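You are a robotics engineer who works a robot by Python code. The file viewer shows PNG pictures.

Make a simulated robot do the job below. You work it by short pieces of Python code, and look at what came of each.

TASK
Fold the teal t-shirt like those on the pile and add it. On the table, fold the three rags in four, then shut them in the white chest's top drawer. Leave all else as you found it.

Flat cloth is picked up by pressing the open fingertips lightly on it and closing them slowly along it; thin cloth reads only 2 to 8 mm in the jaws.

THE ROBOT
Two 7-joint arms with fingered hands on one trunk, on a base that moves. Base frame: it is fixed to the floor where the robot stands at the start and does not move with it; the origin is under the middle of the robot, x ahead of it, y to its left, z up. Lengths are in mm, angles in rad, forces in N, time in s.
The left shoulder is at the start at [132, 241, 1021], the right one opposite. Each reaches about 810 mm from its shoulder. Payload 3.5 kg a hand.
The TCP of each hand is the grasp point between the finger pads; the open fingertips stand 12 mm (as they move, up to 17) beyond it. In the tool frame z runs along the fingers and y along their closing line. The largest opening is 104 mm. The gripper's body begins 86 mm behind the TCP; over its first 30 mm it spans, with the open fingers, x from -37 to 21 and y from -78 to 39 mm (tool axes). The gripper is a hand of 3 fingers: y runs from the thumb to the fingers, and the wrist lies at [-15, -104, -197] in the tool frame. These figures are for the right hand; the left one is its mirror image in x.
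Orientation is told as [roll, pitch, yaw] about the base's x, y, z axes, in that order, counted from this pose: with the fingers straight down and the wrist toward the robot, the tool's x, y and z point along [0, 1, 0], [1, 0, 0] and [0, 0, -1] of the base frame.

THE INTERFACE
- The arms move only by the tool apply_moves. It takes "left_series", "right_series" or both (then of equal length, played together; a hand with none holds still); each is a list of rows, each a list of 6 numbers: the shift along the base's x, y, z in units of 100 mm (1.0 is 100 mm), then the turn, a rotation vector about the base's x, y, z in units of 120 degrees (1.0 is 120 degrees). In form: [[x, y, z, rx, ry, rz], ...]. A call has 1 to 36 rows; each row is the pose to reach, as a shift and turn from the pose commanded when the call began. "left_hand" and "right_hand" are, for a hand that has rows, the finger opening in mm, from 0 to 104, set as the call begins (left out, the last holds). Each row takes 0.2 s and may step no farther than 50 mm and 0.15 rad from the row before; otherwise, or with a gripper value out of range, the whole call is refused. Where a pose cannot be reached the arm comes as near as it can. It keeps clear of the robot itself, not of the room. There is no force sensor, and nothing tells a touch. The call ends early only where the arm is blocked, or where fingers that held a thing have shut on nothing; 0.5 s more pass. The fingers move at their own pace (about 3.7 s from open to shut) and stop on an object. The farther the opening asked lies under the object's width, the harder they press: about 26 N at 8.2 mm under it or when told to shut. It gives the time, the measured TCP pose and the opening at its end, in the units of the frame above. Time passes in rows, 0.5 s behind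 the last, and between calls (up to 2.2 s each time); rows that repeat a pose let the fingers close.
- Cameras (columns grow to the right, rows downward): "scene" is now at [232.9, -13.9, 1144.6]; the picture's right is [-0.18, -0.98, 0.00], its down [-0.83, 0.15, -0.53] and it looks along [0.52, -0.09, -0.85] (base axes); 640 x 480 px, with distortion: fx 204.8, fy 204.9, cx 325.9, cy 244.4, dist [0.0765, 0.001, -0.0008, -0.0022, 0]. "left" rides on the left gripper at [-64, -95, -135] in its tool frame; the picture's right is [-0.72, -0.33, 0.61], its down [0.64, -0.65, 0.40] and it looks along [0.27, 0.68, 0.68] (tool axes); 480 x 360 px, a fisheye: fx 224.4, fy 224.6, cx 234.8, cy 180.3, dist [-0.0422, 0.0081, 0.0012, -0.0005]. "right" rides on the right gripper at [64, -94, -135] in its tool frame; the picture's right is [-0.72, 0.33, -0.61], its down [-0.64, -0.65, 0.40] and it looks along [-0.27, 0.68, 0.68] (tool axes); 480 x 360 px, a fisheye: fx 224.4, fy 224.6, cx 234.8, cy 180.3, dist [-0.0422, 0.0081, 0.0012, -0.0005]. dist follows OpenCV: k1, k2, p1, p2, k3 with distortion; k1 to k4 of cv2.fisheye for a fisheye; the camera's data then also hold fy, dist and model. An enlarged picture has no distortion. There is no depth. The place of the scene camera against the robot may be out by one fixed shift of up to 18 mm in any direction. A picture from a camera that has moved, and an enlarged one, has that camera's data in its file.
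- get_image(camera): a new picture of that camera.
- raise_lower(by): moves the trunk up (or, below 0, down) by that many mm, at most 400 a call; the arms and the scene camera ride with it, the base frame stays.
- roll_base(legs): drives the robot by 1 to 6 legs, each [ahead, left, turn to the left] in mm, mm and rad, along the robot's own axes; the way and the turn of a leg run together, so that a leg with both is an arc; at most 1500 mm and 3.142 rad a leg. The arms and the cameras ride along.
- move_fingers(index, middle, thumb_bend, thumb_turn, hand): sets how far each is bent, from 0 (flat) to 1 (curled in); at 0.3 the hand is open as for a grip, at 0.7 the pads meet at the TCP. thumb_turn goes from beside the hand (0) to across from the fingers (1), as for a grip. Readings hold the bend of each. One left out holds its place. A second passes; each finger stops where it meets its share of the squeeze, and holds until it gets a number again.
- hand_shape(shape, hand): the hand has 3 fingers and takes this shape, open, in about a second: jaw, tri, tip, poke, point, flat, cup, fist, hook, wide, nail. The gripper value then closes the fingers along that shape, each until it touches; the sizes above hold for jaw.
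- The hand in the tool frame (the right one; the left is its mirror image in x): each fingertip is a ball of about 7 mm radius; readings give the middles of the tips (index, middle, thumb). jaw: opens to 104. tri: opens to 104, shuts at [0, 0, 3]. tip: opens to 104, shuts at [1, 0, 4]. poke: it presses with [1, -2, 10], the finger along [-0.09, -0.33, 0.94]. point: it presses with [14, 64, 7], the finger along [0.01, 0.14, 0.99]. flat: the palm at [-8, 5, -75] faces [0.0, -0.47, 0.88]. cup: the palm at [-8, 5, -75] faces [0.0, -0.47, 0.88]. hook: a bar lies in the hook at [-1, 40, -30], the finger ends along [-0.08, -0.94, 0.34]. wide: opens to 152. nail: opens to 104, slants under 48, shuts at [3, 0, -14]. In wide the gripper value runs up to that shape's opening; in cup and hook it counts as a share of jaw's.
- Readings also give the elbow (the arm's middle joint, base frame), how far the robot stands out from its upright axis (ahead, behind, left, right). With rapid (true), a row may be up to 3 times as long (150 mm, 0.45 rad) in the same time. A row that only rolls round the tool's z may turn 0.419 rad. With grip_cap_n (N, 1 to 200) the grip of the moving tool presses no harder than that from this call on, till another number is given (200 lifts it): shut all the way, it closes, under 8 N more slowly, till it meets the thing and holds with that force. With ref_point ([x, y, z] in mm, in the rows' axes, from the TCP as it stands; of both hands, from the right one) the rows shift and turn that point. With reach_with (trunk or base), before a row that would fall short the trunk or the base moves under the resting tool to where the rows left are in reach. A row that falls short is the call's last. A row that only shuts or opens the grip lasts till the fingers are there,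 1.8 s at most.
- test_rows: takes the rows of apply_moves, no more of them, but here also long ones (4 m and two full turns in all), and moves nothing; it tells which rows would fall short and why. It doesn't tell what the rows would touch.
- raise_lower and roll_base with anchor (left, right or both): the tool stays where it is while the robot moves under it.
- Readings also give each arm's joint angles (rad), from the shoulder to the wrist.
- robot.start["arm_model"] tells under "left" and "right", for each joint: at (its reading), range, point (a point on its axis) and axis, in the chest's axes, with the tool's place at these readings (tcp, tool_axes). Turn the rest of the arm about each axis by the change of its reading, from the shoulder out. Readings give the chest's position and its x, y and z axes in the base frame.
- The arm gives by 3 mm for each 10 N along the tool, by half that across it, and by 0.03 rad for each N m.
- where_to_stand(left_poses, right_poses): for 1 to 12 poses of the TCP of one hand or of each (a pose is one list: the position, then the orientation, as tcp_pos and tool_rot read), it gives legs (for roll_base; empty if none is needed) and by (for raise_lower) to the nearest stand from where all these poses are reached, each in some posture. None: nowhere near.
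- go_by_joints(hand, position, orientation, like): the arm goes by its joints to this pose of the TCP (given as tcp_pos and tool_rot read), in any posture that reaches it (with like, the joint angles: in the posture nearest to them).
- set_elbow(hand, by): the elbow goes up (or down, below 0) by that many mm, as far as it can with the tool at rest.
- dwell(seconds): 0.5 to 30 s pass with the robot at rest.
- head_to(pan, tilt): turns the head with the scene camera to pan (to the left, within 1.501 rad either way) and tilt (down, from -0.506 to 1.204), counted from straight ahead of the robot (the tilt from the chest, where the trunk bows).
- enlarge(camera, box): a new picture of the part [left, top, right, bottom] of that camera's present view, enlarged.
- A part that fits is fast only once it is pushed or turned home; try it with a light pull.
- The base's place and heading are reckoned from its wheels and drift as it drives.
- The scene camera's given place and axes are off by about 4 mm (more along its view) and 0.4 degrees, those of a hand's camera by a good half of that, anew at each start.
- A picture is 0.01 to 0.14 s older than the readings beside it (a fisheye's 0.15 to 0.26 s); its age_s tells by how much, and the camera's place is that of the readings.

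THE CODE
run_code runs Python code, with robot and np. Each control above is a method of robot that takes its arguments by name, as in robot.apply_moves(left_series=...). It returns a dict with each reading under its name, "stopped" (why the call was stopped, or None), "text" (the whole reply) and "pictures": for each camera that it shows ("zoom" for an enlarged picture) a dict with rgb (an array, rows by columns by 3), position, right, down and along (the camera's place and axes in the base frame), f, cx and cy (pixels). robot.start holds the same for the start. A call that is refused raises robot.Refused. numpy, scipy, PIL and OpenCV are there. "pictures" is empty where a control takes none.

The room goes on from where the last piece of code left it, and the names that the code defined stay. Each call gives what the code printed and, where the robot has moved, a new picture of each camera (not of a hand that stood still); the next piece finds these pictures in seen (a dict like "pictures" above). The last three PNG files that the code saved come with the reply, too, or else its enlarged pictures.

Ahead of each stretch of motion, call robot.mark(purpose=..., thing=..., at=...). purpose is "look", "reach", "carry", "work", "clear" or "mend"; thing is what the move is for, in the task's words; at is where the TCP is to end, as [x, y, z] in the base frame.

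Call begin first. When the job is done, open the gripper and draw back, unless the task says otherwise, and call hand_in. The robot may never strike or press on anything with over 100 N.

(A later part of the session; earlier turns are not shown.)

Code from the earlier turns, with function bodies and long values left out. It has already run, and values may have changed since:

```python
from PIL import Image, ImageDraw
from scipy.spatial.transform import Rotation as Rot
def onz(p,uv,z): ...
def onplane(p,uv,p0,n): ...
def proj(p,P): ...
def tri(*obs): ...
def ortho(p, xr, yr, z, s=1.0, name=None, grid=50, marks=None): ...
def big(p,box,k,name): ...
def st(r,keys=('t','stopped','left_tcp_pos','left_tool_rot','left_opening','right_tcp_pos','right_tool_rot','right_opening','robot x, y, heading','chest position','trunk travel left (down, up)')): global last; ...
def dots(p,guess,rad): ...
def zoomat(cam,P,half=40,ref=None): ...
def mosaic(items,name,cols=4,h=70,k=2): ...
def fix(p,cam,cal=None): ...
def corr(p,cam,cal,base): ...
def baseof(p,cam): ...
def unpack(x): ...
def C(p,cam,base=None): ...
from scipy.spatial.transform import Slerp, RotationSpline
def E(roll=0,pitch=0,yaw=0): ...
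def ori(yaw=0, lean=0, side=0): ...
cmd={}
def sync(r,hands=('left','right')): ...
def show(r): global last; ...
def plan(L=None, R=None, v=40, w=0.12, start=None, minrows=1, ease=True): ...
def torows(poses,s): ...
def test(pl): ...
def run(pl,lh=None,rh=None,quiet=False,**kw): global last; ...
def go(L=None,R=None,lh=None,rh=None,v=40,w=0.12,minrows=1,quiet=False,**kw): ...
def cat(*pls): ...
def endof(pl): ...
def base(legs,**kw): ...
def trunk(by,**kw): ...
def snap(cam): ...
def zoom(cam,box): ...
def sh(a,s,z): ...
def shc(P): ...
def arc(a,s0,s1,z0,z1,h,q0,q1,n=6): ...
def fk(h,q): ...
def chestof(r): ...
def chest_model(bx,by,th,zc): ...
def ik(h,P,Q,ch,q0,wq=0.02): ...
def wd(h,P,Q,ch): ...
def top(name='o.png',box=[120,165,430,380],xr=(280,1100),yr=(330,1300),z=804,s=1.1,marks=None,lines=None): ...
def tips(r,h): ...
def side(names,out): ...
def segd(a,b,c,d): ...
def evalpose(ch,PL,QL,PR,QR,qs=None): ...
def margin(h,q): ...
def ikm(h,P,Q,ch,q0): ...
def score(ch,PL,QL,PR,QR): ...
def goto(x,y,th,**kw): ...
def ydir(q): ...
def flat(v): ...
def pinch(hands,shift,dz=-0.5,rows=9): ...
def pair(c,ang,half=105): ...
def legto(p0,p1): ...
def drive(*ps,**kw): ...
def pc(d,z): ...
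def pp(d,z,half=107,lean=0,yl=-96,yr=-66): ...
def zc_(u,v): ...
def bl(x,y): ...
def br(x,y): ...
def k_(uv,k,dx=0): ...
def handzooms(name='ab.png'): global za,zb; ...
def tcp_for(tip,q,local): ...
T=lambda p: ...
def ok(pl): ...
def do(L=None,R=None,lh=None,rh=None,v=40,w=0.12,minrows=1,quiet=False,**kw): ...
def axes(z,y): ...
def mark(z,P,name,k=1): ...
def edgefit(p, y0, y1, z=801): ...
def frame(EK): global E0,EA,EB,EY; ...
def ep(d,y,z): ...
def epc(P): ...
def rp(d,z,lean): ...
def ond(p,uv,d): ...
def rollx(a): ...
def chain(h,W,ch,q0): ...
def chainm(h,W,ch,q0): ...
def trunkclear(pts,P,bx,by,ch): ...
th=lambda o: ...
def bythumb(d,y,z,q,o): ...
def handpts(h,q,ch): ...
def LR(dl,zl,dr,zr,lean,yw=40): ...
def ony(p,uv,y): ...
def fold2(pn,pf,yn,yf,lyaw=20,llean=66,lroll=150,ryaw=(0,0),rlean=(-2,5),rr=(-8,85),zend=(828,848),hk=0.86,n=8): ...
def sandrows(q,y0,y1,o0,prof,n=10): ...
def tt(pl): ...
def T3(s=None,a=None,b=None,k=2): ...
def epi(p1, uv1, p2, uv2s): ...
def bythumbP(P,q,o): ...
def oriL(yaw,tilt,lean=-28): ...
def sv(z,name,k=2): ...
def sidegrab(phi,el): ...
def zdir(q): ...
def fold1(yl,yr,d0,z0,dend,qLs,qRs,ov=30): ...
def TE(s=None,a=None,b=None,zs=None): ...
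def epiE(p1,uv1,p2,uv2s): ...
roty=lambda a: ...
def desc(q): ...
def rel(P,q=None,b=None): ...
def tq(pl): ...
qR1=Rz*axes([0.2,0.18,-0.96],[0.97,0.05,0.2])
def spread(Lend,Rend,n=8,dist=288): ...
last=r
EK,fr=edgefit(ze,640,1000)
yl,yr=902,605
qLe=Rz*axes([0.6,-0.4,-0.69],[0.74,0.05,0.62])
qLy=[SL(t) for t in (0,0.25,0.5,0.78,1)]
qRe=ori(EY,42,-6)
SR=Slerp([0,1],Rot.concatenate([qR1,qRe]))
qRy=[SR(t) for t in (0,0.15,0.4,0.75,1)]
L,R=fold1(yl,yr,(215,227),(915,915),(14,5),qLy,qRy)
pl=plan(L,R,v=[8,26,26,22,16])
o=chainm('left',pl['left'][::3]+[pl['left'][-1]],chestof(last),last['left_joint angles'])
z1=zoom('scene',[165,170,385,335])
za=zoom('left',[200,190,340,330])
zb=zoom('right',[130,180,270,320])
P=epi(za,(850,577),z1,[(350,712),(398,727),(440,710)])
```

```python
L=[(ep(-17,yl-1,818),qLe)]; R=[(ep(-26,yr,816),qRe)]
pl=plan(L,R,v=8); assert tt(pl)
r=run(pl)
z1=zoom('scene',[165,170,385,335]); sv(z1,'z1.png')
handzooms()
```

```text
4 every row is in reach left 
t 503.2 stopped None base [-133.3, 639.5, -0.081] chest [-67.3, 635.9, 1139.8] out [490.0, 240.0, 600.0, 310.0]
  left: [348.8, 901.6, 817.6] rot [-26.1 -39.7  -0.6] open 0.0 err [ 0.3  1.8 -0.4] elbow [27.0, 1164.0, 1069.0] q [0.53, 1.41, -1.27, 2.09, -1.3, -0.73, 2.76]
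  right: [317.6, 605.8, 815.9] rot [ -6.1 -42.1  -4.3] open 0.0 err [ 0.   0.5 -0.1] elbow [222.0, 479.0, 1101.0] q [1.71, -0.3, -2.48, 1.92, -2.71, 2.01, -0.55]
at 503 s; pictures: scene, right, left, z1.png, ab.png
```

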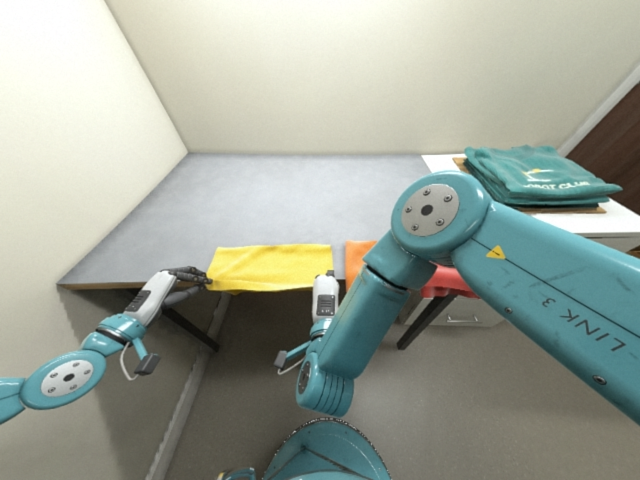

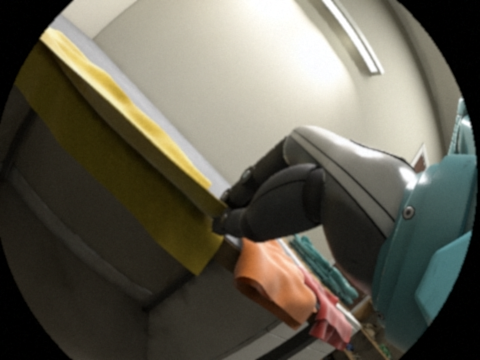

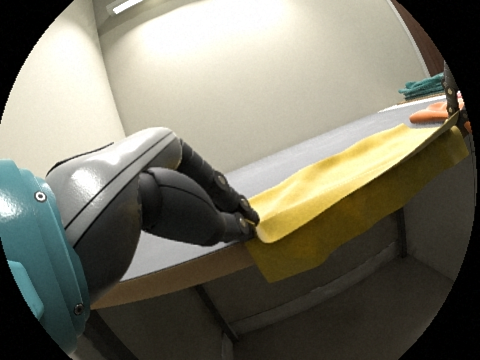

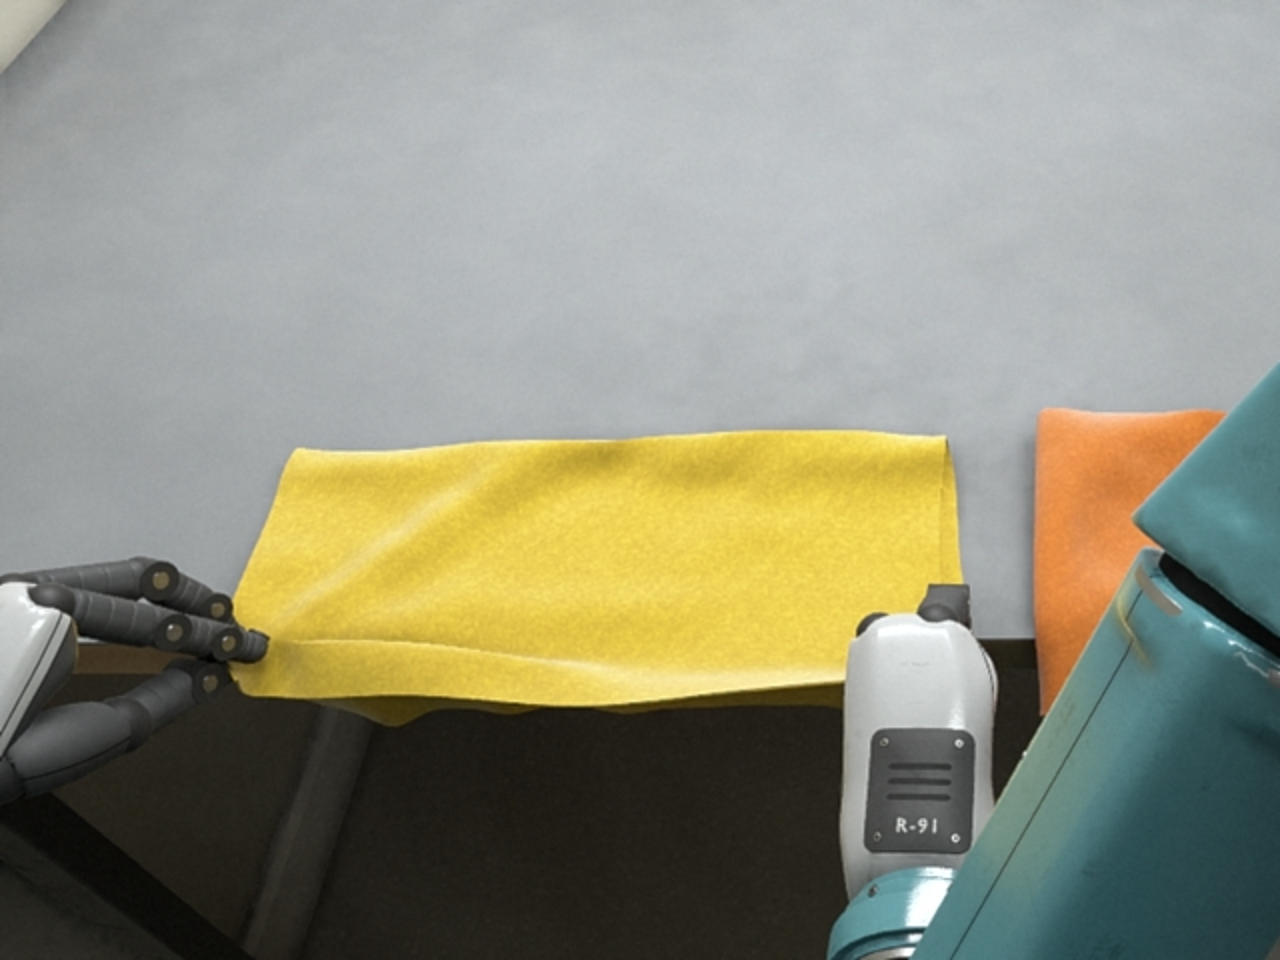

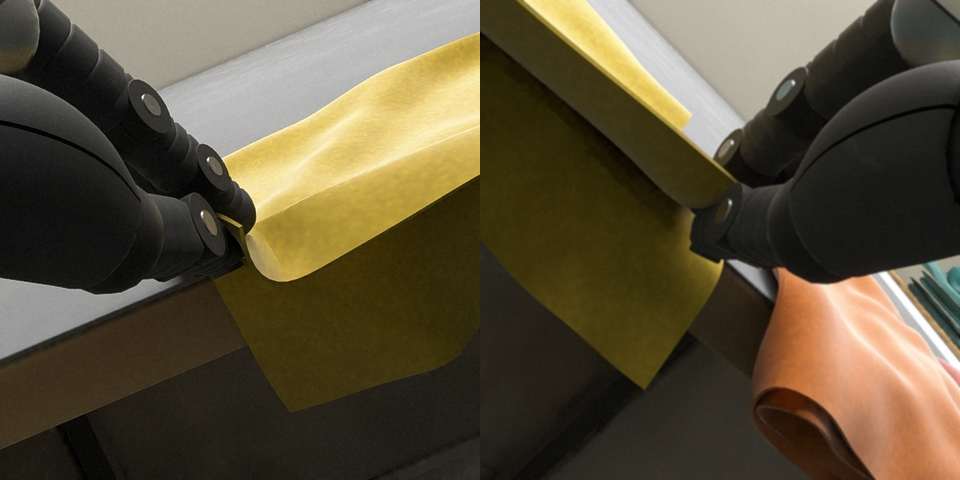

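```python
robot.mark(purpose='clear',thing='yellow rag',at=[float(x) for x in ep(-75,915,800)])
Lr=[(ep(-16,yl-1,817),qLe),(ep(-16,yl-1,815),qLe),(ep(-17,yl-1,813),qLe),(ep(-18,yl,811),qLe),(ep(-22,yl+2,808),qLe),(ep(-32,yl+6,804),qLe),(ep(-50,yl+10,801),qLe),(ep(-75,yl+12,800),qLe)]
pl={'left':Lr}; assert tt(pl)
r=run(pl,lh=30,quiet=True)
Rr=[(ep(-26,yr,816),qRe),(ep(-26,yr,815),qRe),(ep(-27,yr,814),qRe),(ep(-29,yr,813),qRe),(ep(-35,yr,813),qRe),(ep(-46,yr,817),qRe),(ep(-54,yr,832),qRe)]
pl={'right':Rr}; print(tt(pl))
z1=zoom('scene',[165,170,385,335]); sv(z1,'z1.png')
```

```text
8 every row is in reach left 
7 right hand would fall short: row 7 (row 7: joint 2, 3, 6 at its end (1 is at the shoulder); short by 16.0 mm and 0.0 rad; the last pose is in reach with the trunk moved by 50.0 mm; with reach_with the robot looks for a place from which the rows are in reach) right 
False
at 506 s; pictures: scene, left, z1.png
```

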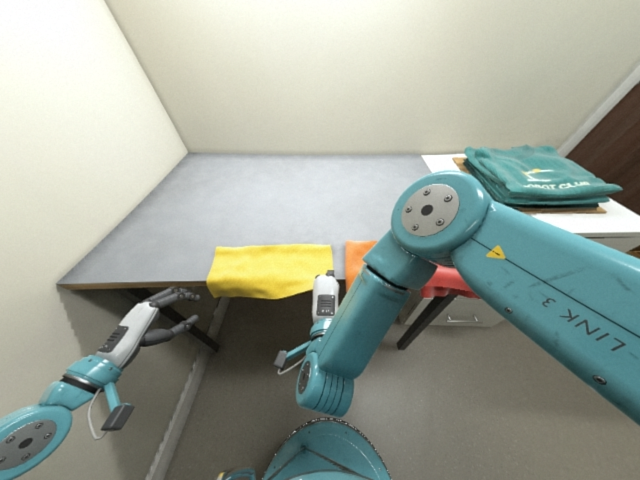

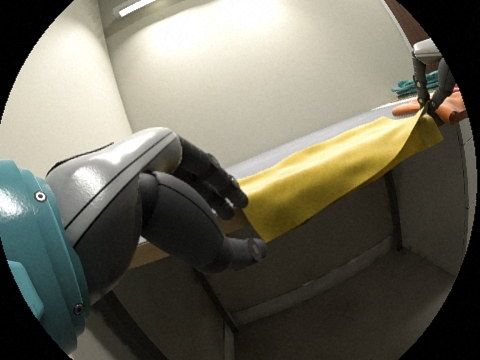

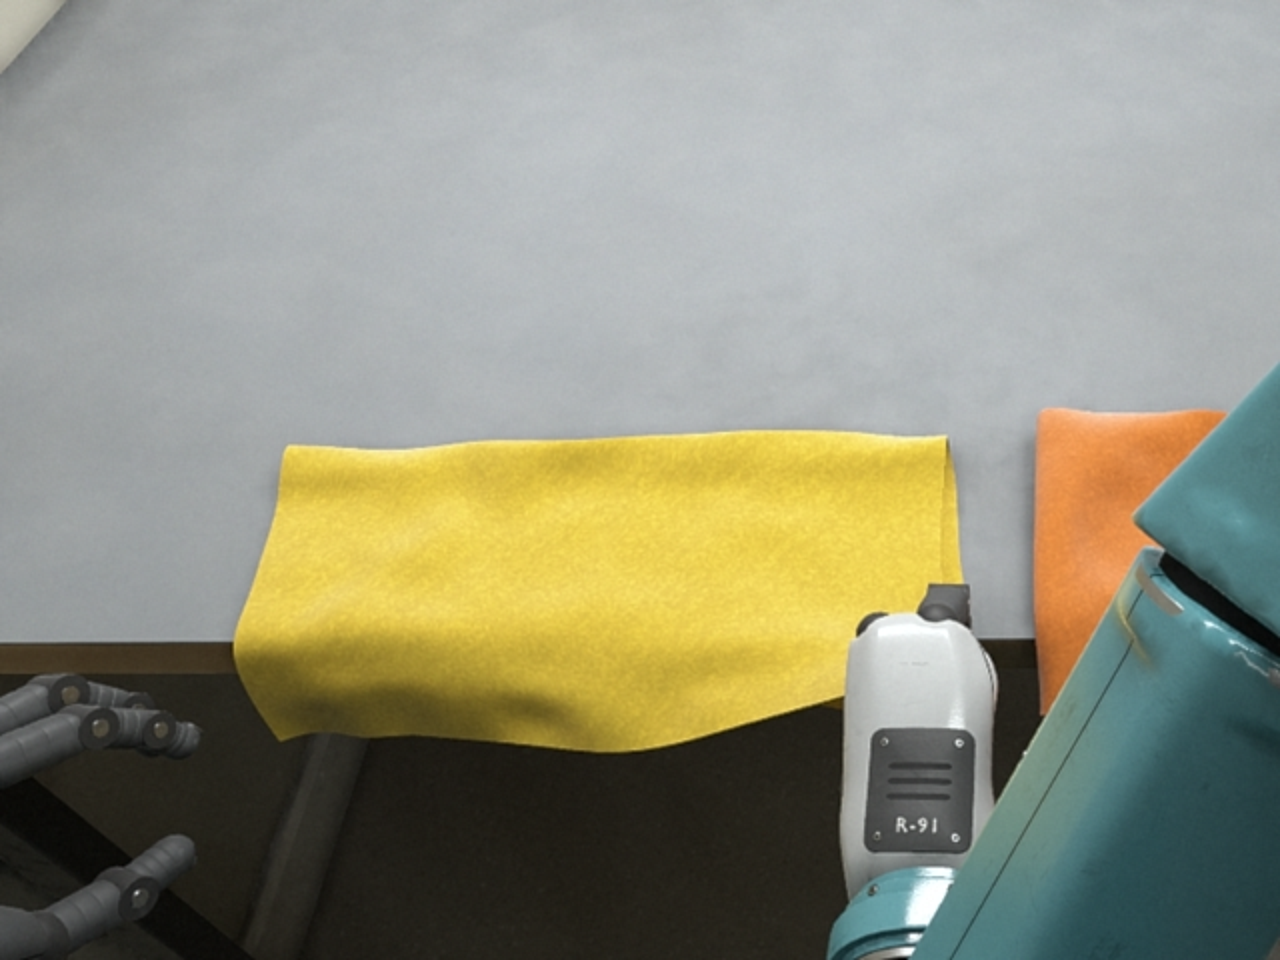

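```python
qR2=rollx(-6)*ori(EY,-2); qL2=ori(EY+20,70)
Rr=[(ep(-26,yr,816),qRe),(ep(-26,yr,815),qRe),(ep(-27,yr,814),qRe),(ep(-28,yr,813),qRe),(ep(-31,yr-1,813),qRe),(ep(-36,yr-2,814),ori(EY,41,-6)),(ep(-44,yr-3,818),ori(EY,37,-6))]
plA={'right':Rr}
st={'right':Rr[-1],'left':cmd['left']}
L=[(ep(-80,912,795),Slerp([0,1],Rot.concatenate([qLe,qL2]))(0.35)),bythumb(-88,900,745,qL2,64)]
R=[(ep(-35,620,880),ori(EY,22,-6)),(ep(90,730,885),qR2)]
plB=plan(L,R,v=32,start=st)
plA['left']=[cmd['left']]*len(Rr)
pl=cat(plA,plB); tt(pl)
o=chainm('left',plB['left'][::2]+[plB['left'][-1]],chestof(last),last['left_joint angles']); print([x[2][3].round().tolist() for x in o],[round(x[1],2) for x in o],o[-1][0].round(2))
```

```text
15 every row is in reach left 
[[-7.0, 1166.0, 1057.0], [-27.0, 1149.0, 1009.0], [-50.0, 1119.0, 959.0], [-70.0, 1077.0, 915.0], [-76.0, 1052.0, 895.0]] [np.float64(0.33), np.float64(0.39), np.float64(0.46), np.float64(0.59), np.float64(0.62)] [-0.1  0.7 -0.8  1.9 -1.8 -1.4  2.1]
at 507 s; pictures: scene
```

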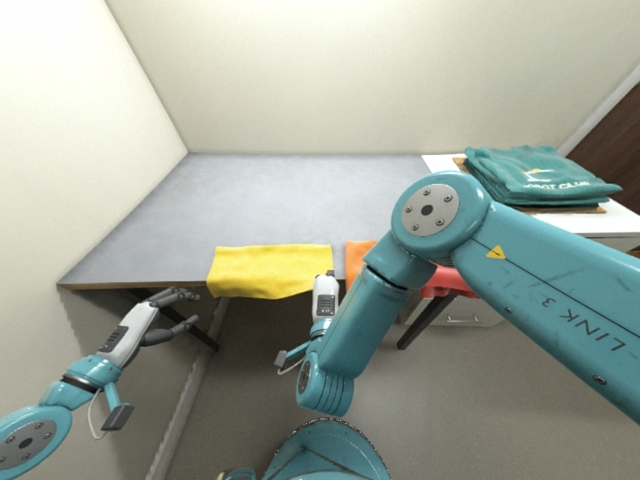

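```python
r=run({'right':Rr},rh=42,quiet=True)
robot.mark(purpose='reach',thing='yellow rag',at=[float(x) for x in L[-1][0]])
r=run(plB,lh=64,rh=30)
print(r['stands out'])
z1=zoom('scene',[165,170,385,335]); sv(z1,'z1.png')
```

```text
t 511.6 stopped None base [-133.3, 639.5, -0.081] chest [-67.7, 635.8, 1140.5] out [630.0, 240.0, 520.0, 310.0]
  left: [287.1, 907.8, 783.4] rot [  0.2 -70.1  15.8] open 63.0 err [-1.   0.8 -0.2] elbow [12.0, 1080.0, 918.0] q [0.27, 0.85, -1.35, 1.84, -1.51, -1.76, 2.07]
  right: [442.5, 721.8, 885.0] rot [-5.8  2.1 -4.5] open 29.4 err [-0.   0.5  0. ] elbow [221.0, 485.0, 1108.0] q [1.66, -0.29, -1.62, 0.99, -2.25, 1.43, -1.82]
[630.0, 240.0, 520.0, 310.0]
at 512 s; pictures: scene, right, left, z1.png
```

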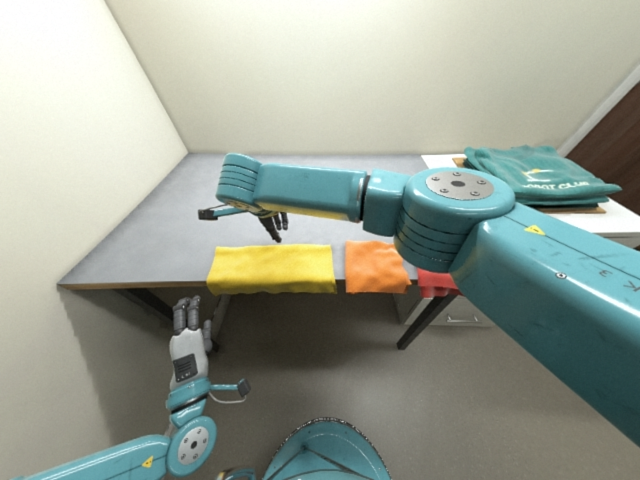

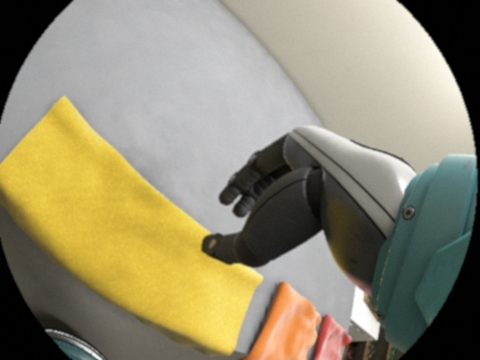

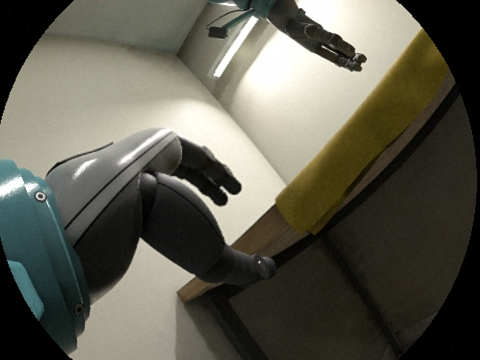

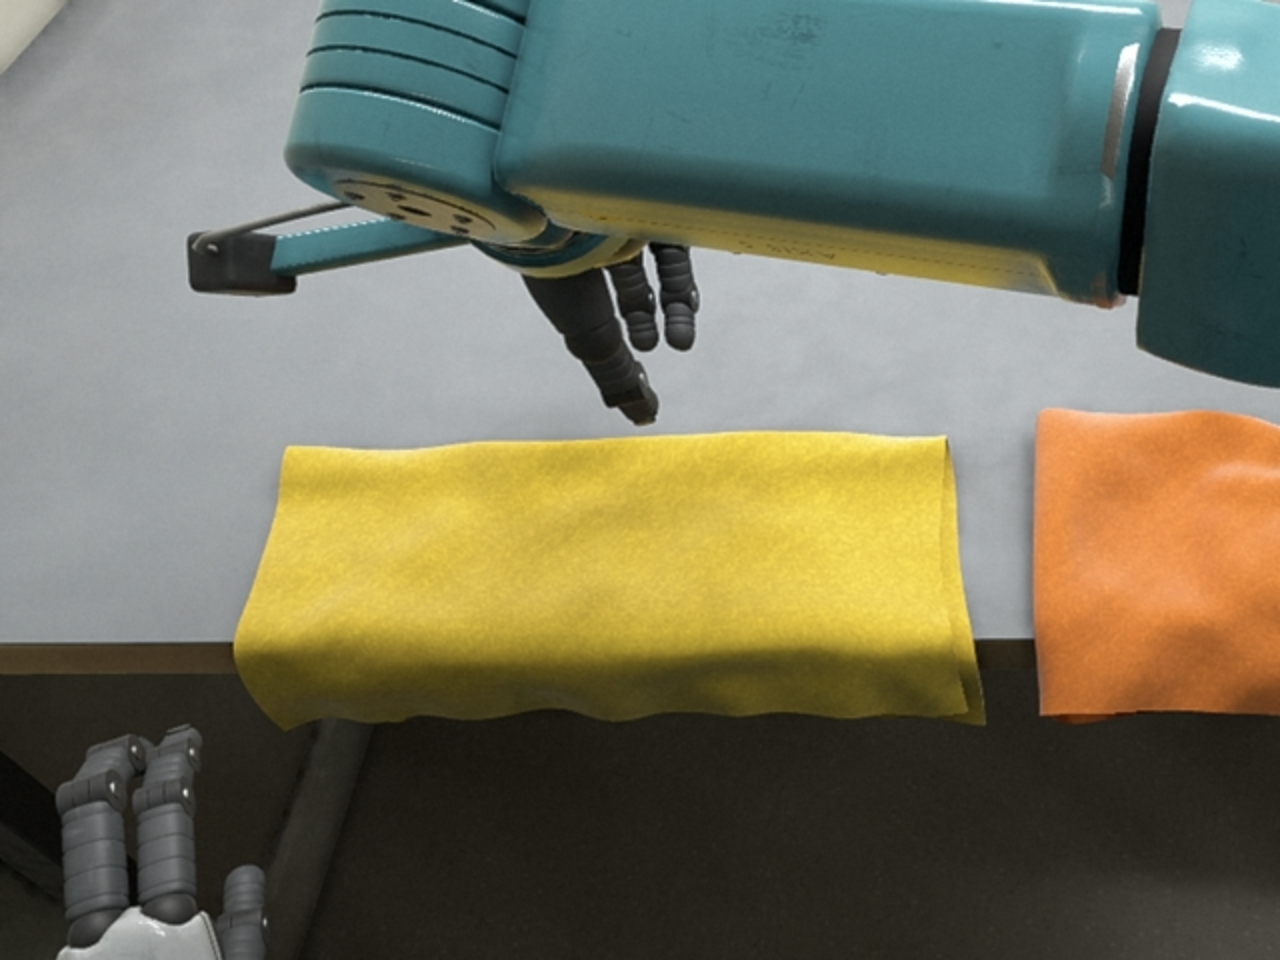

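```python
za=zoom('left',[260,165,350,255]); sv(za,'za.png')
z1=zoom('scene',[195,235,285,303]); sv(z1,'z1.png')
zb=zoom('right',[0,85,120,205]); sv(zb,'zb.png')
```

```text
at 512 s; pictures: za.png, z1.png, zb.png
```

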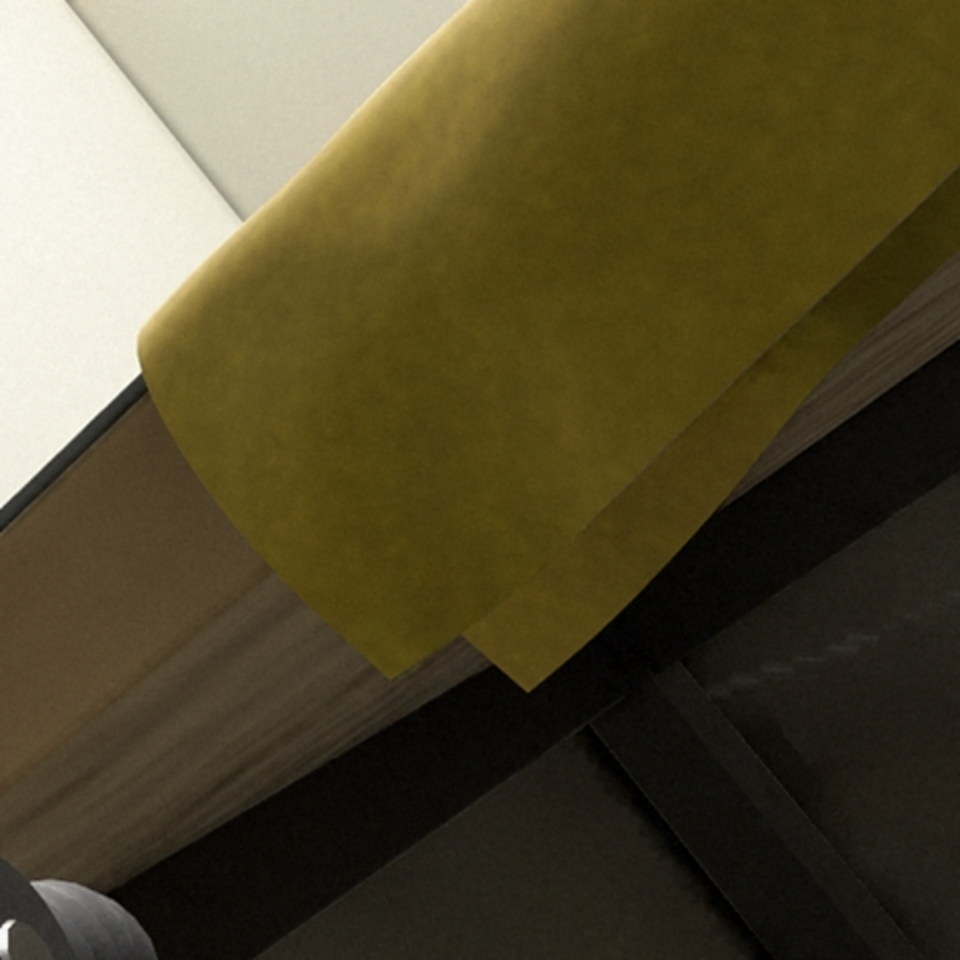

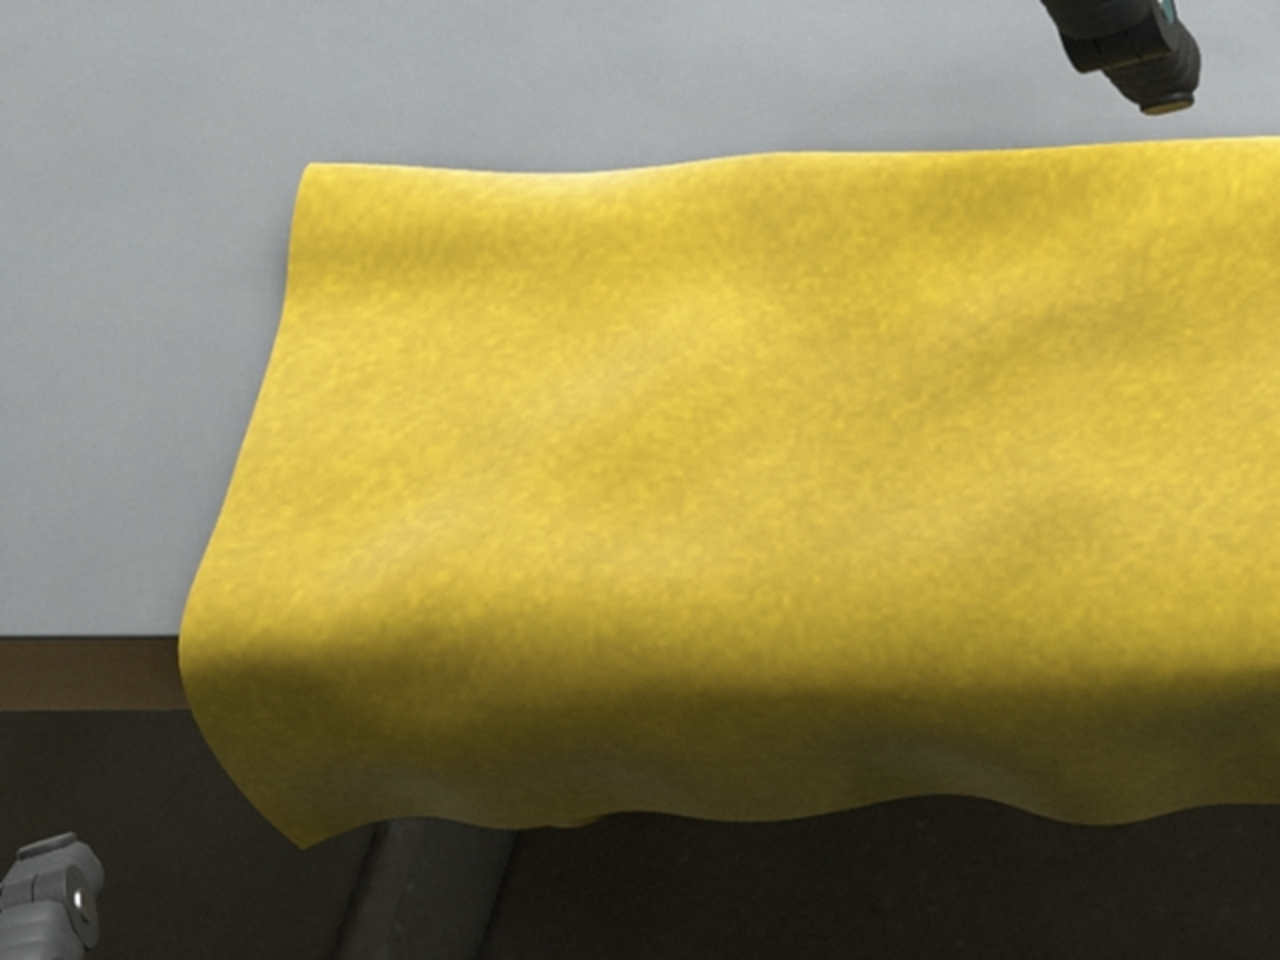

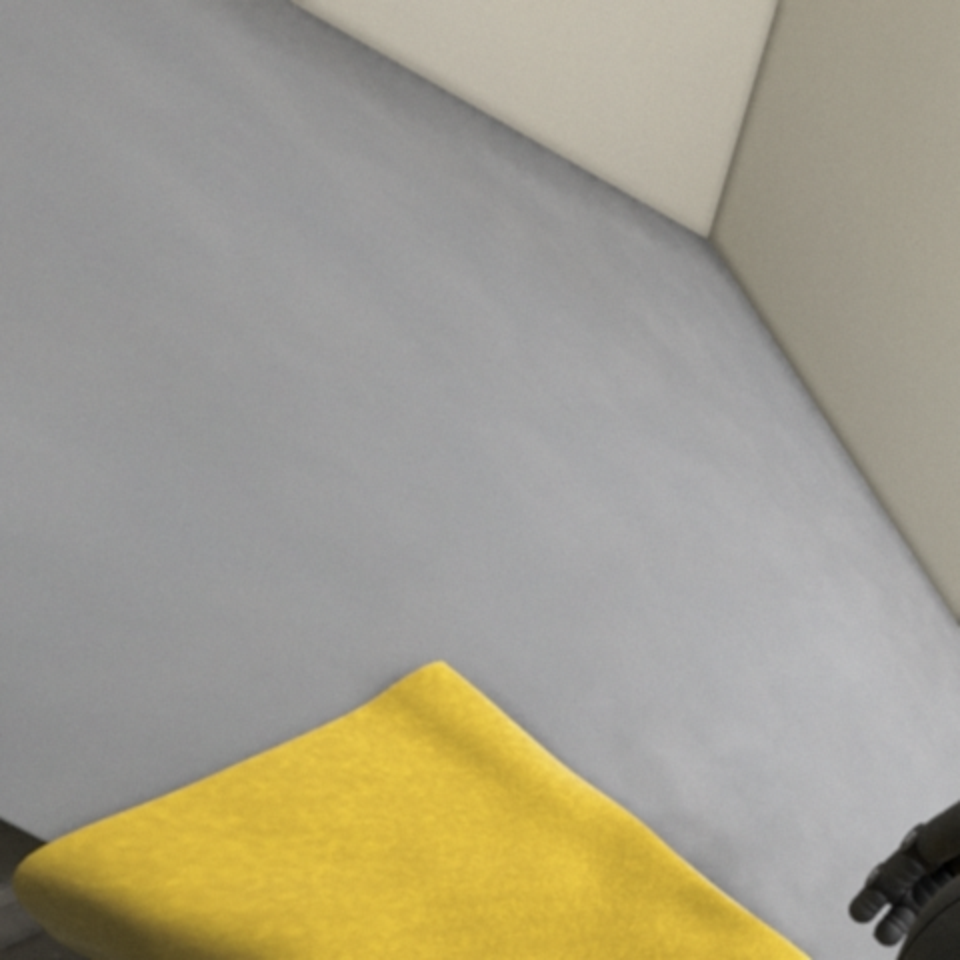

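```python
print('top corner'); TE(s=(303,850),a=(392,680))
for u in [(180,640),(210,740),(250,800)]: epiE(z1,u,za,[(138,345),(160,420),(230,520),(310,605),(392,680)])
print('lower corner',[epc(ond(za,k_((528,692),2),d)).round().tolist() for d in (-20,-15,-10,-5,0,5)])
print('lower edge'); 
for u in [(620,615),(720,505),(810,395)]: print([epc(ond(za,k_(u,2),d)).round().tolist() for d in (-20,-10,0)])
epiE(z1,(580,826),za,[(528,692),(620,615),(720,505),(810,395),(950,262)])
print('table edge',epc(ond(za,k_((140,385),2),0)).round(),epc(ond(za,k_((270,570),2),0)).round())
print('far loop'); TE(s=(310,163),b=(440,661))
```

```text
top corner
[-18.8 906.4 752.7] [0.2 0.2]
(180, 640) [ 10.7 929.2 781.3] [0. 0.]
(210, 740) [-19.5 906.3 796. ] [0. 0.]
(250, 800) [-17.4 910.5 769.7] [0. 0.]
lower corner [[-20.0, 894.0, 744.0], [-15.0, 897.0, 744.0], [-10.0, 899.0, 744.0], [-5.0, 902.0, 745.0], [-0.0, 905.0, 745.0], [5.0, 908.0, 745.0]]
lower edge
[[-20.0, 881.0, 745.0], [-10.0, 886.0, 745.0], [0.0, 891.0, 746.0]]
[[-20.0, 867.0, 748.0], [-10.0, 871.0, 748.0], [-0.0, 875.0, 749.0]]
[[-20.0, 854.0, 751.0], [-10.0, 857.0, 751.0], [-0.0, 860.0, 752.0]]
(580, 826) [-13.3 855.  751.3] [0. 0.]
table edge [  0. 921. 798.] [  0. 922. 772.]
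far loop
[105.7 925.  812.3] [0.7 0.7]
at 512 s; pictures: none, as the robot has not moved
```

```python
r=do(L=[bythumb(-34,886,728,qL2,80)],lh=80,v=16,minrows=4,quiet=True)
print(tips(r,'left'),r['stands out'])
tg=ep(-482,775,0); print(tg)
robot.mark(purpose='reach',thing='yellow rag',at=[float(x) for x in ep(95,908,885)])
r=drive((tg[0],tg[1],-0.078),anchor='left'); last=r
ze=zoom('scene',[110,215,300,345]); sv(ze,'ze.png')
```

```text
[[364.5 891.6 816.9]
 [359.  907.8 816.4]
 [331.  887.7 727.7]] [630.0, 240.0, 500.0, 310.0]
[-124.6  808.7    0. ]
t 516.7 stopped None base [-127.0, 807.0, -0.076] chest [-59.9, 802.8, 1140.3] out [630.0, 240.0, 360.0, 310.0]
  left: [341.9, 888.6, 774.2] rot [  0.  -70.1  16. ] open 81.3 err [0. 0. 0.] elbow [59.0, 1093.0, 849.0] q [0.43, 0.28, -1.36, 1.49, -1.53, -1.7, 1.83]
  right: [450.0, 890.1, 884.7] rot [-5.8  1.9 -4.4] open 29.4 err [0. 0. 0.] elbow [229.0, 653.0, 1108.0] q [1.66, -0.29, -1.62, 1.0, -2.25, 1.43, -1.82]
at 517 s; pictures: scene, right, left, ze.png
```

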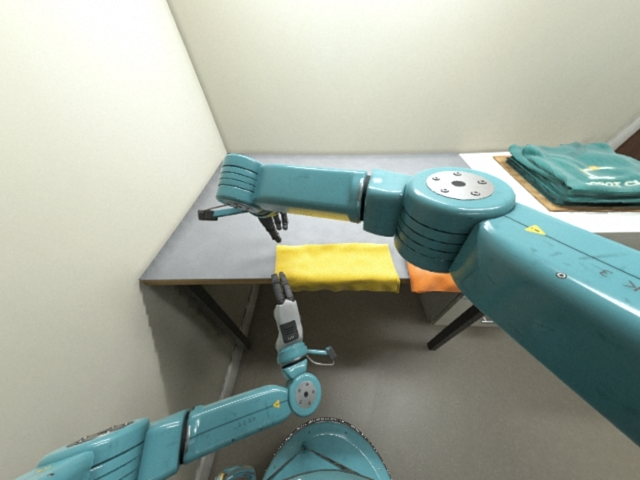

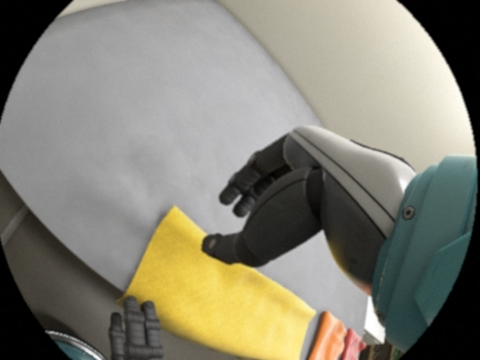

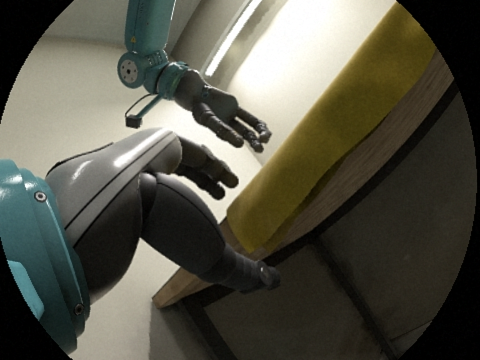

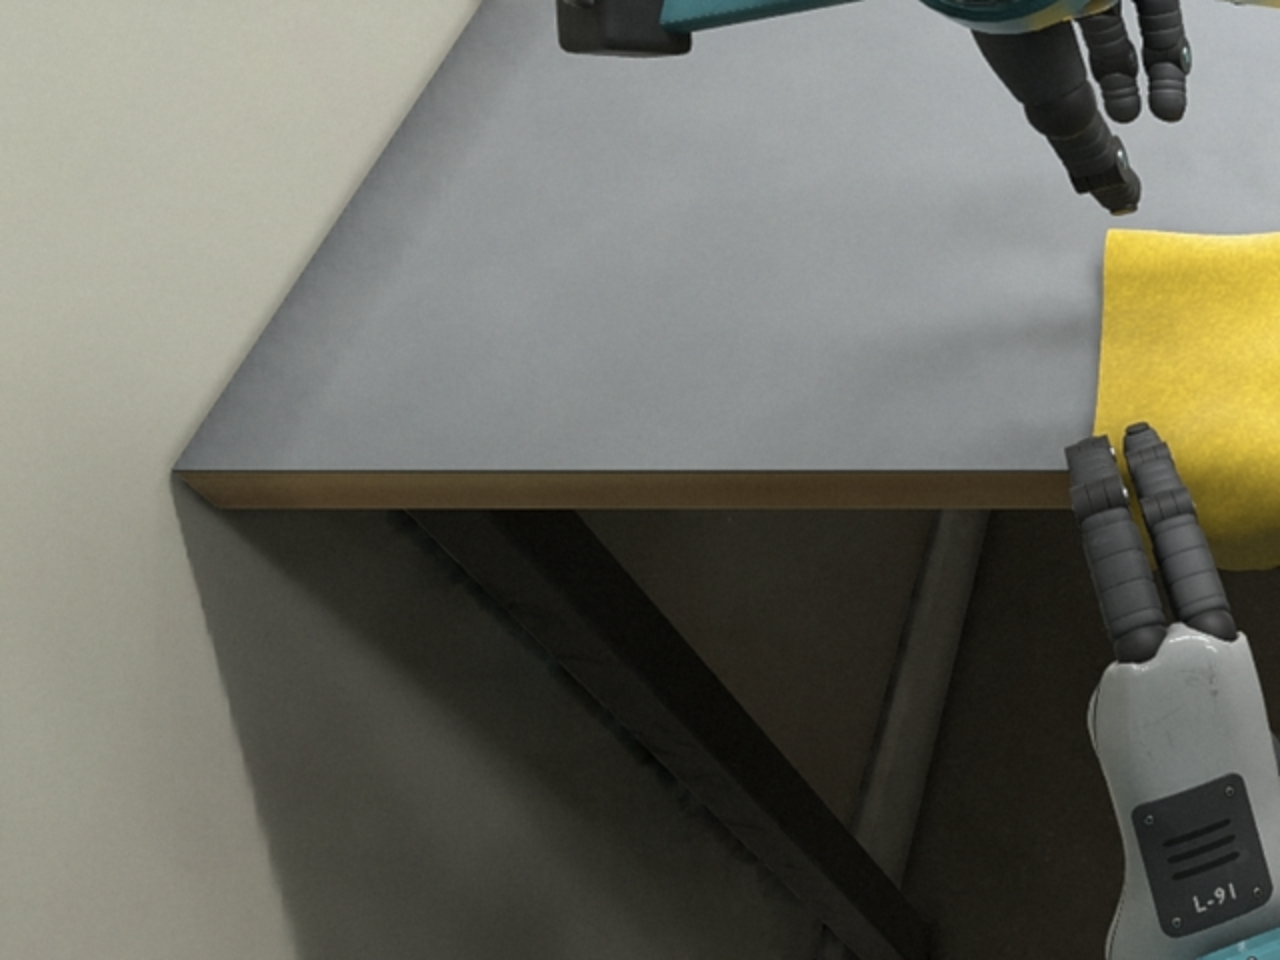

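```python
def edgefit2(p,y0,y1,z=801,xr=(330,440)):
    im=ortho(p,xr,(y0,y1),z,2).astype(float); out=[]
    for j in range(5,im.shape[1]-5,10):
        g=im[:,j-4:j+5].mean(1)[:,2]; d=g[:-2]-g[2:]; i=d.argmax()+1; out.append((y1-j/2,xr[1]-i/2))
    return np.array(out)
o=edgefit2(ze,950,1220); k=np.polyfit(o[:,0],o[:,1],1); print(k[0],k[1],np.polyval(k,900),np.polyval(EK,900))
z1=zoom('scene',[255,215,425,320]); sv(z1,'z1.png')
za=zoom('left',[205,180,305,280]); sv(za,'za.png')
zb=zoom('right',[100,190,230,320]); sv(zb,'zb.png')
```

```text
0.07666505402354445 296.45694242864056 365.4554910498306 365.583375251509
at 517 s; pictures: z1.png, za.png, zb.png
```

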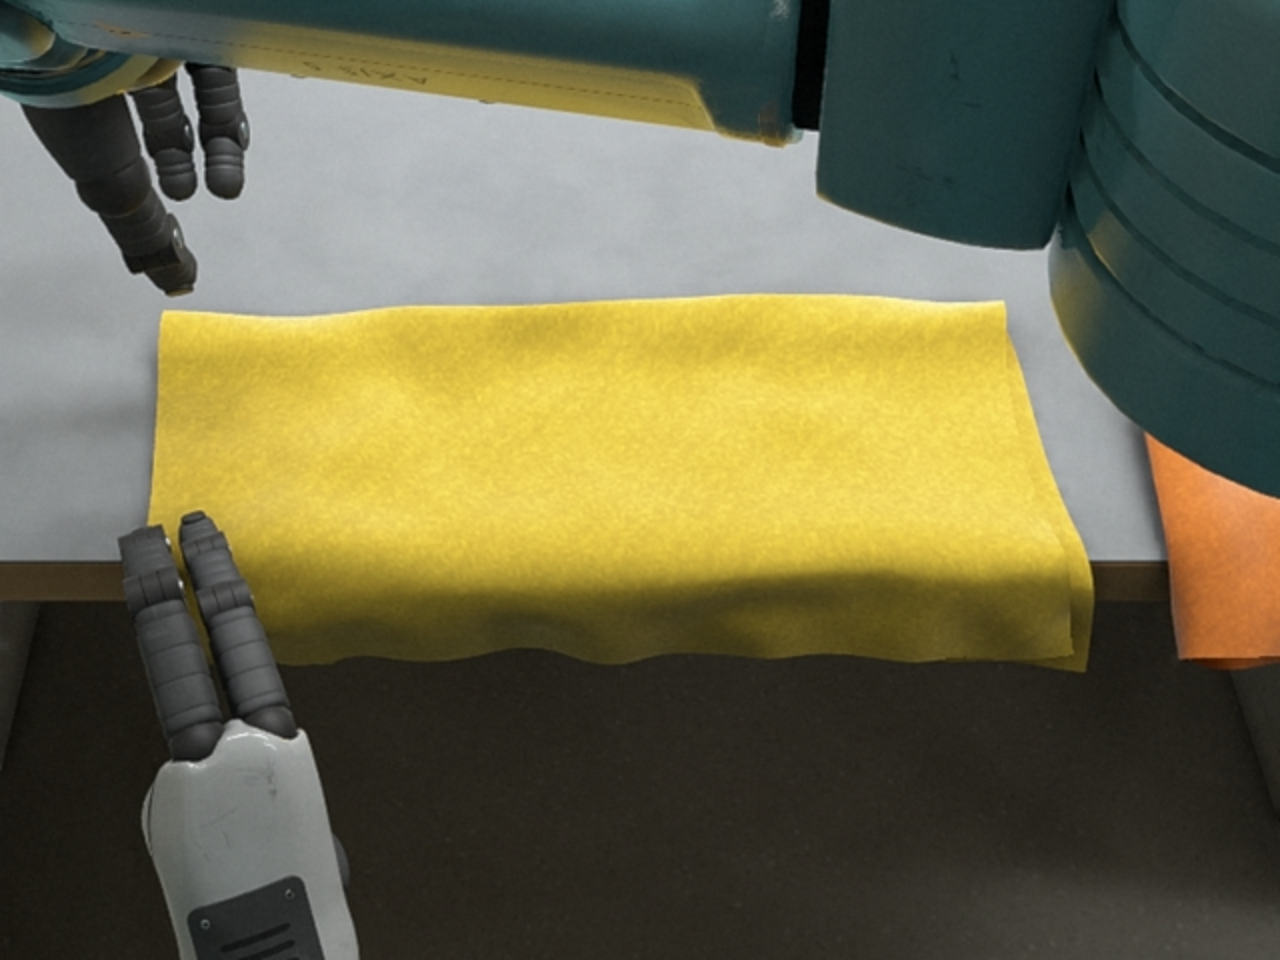

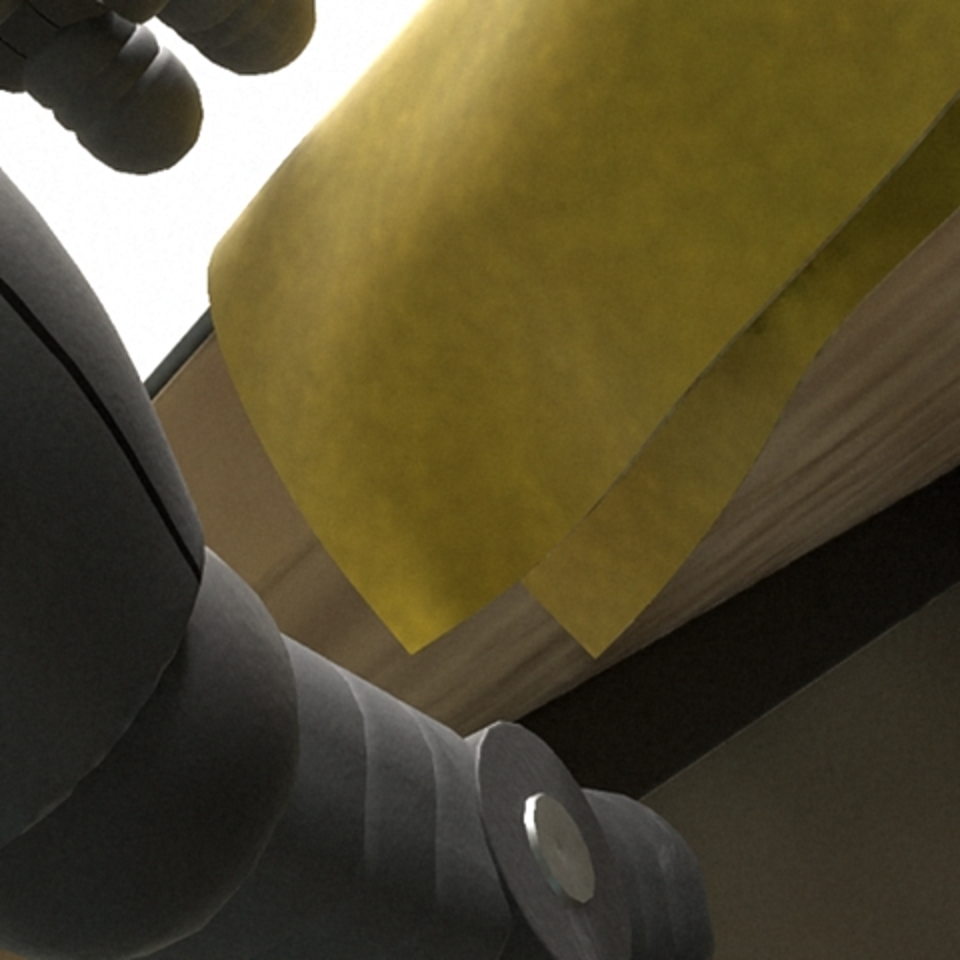

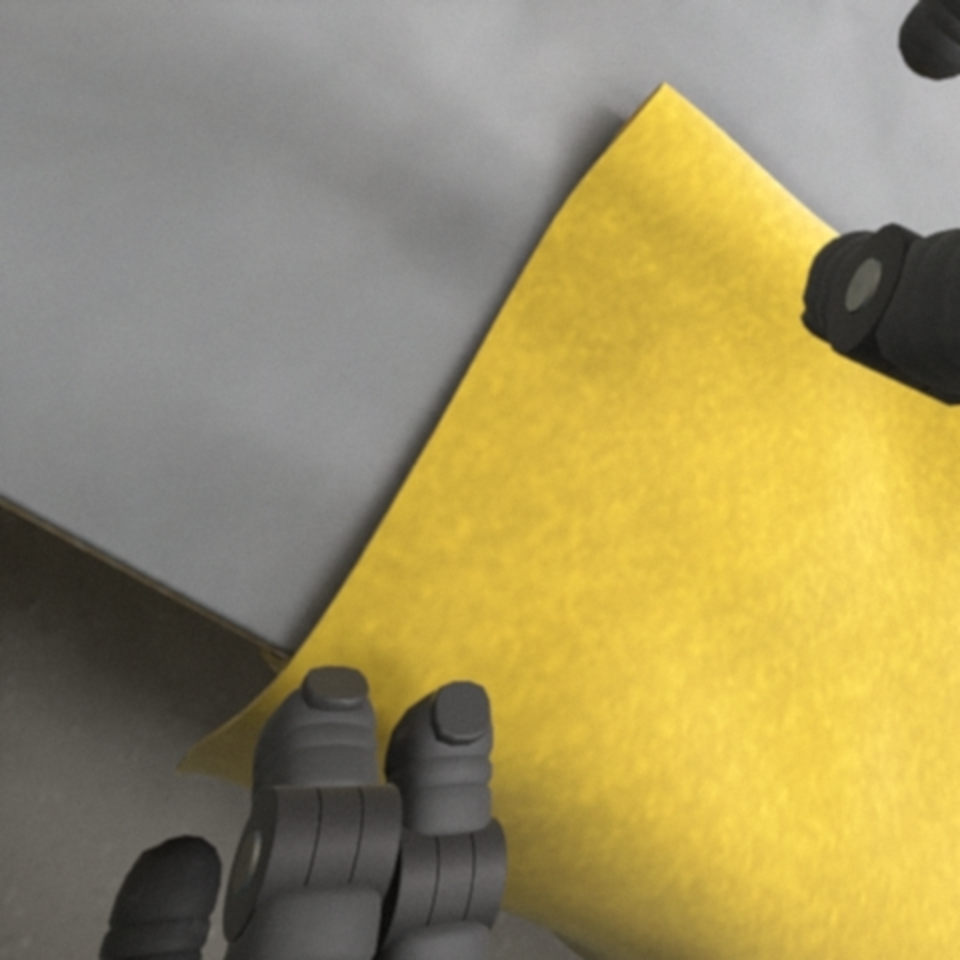

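```python
print('far loop'); FL=TE(s=(162,310),b=(665,83)); print('top corner'); TE(a=(413,655),b=(177,768))
print('lower corner',[epc(ond(za,k_((596,658),2),d)).round(1).tolist() for d in (-20,-15,-10,-5,0,5)])
for u,z in [((1003,301),812),((1010,335),804),((1050,480),803),((1092,575),803),((1068,560),806),((1025,420),806),((1168,560),812)]: print(u,epc(onz(z1,k_(u,2),z)).round())
```

```text
far loop
[102.4 921.8 816.3] [0. 0.]
top corner
[-19.1 905.3 752.8] [0.7 0.7]
lower corner [[-20.0, 887.3, 743.0], [-15.0, 891.6, 743.4], [-10.0, 895.8, 743.8], [-5.0, 900.1, 744.2], [0.0, 904.4, 744.6], [5.0, 908.7, 745.1]]
(1003, 301) [110. 596. 812.]
(1010, 335) [ 99. 593. 804.]
(1050, 480) [ 32. 592. 803.]
(1092, 575) [ -8. 587. 803.]
(1068, 560) [ -4. 595. 806.]
(1025, 420) [ 56. 597. 806.]
(1168, 560) [ -8. 563. 812.]
at 517 s; pictures: none, as the robot has not moved
```

```python
robot.mark(purpose='reach',thing='yellow rag',at=[float(x) for x in ep(93,905,813)])
L=[bythumb(-5,885,729,qL2,81),bythumb(8,884,730.5,qL2,81)]
R=[(ep(93,905,830),qR2),(ep(93,905,812.8),qR2)]
pl=plan(L,R,v=[22,9]); assert tt(pl)
r=run(pl)
za=zoom('left',[185,180,305,300]); zb=zoom('right',[160,150,280,270])
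Image.fromarray(za['rgb']).save('a.png');Image.fromarray(zb['rgb']).save('b.png');side(['a.png','b.png'],'ab.png')
print([epc(x).round() for x in tips(r,'left')],[epc(x).round() for x in tips(r,'right')])
```

```text
5 every row is in reach left 
t 518.1 stopped None base [-127.0, 807.1, -0.076] chest [-60.3, 802.9, 1140.4] out [640.0, 240.0, 360.0, 310.0]
  left: [385.4, 884.9, 777.7] rot [  0.  -70.1  16. ] open 81.3 err [-0.   0.2  0.6] elbow [80.0, 1081.0, 854.0] q [0.5, 0.25, -1.31, 1.41, -1.48, -1.63, 1.87]
  right: [458.3, 895.7, 813.8] rot [-6.   1.9 -4.5] open 29.4 err [-0.2  0.1  1. ] elbow [213.0, 678.0, 1071.0] q [1.53, -0.38, -1.72, 0.78, -2.31, 1.27, -1.84]
[array([ 42., 891., 821.]), array([ 35., 907., 821.]), array([  8., 884., 732.])] [array([115., 911., 809.]), array([114., 893., 811.]), array([ 70., 905., 812.])]
at 518 s; pictures: scene, right, left, ab.png
```

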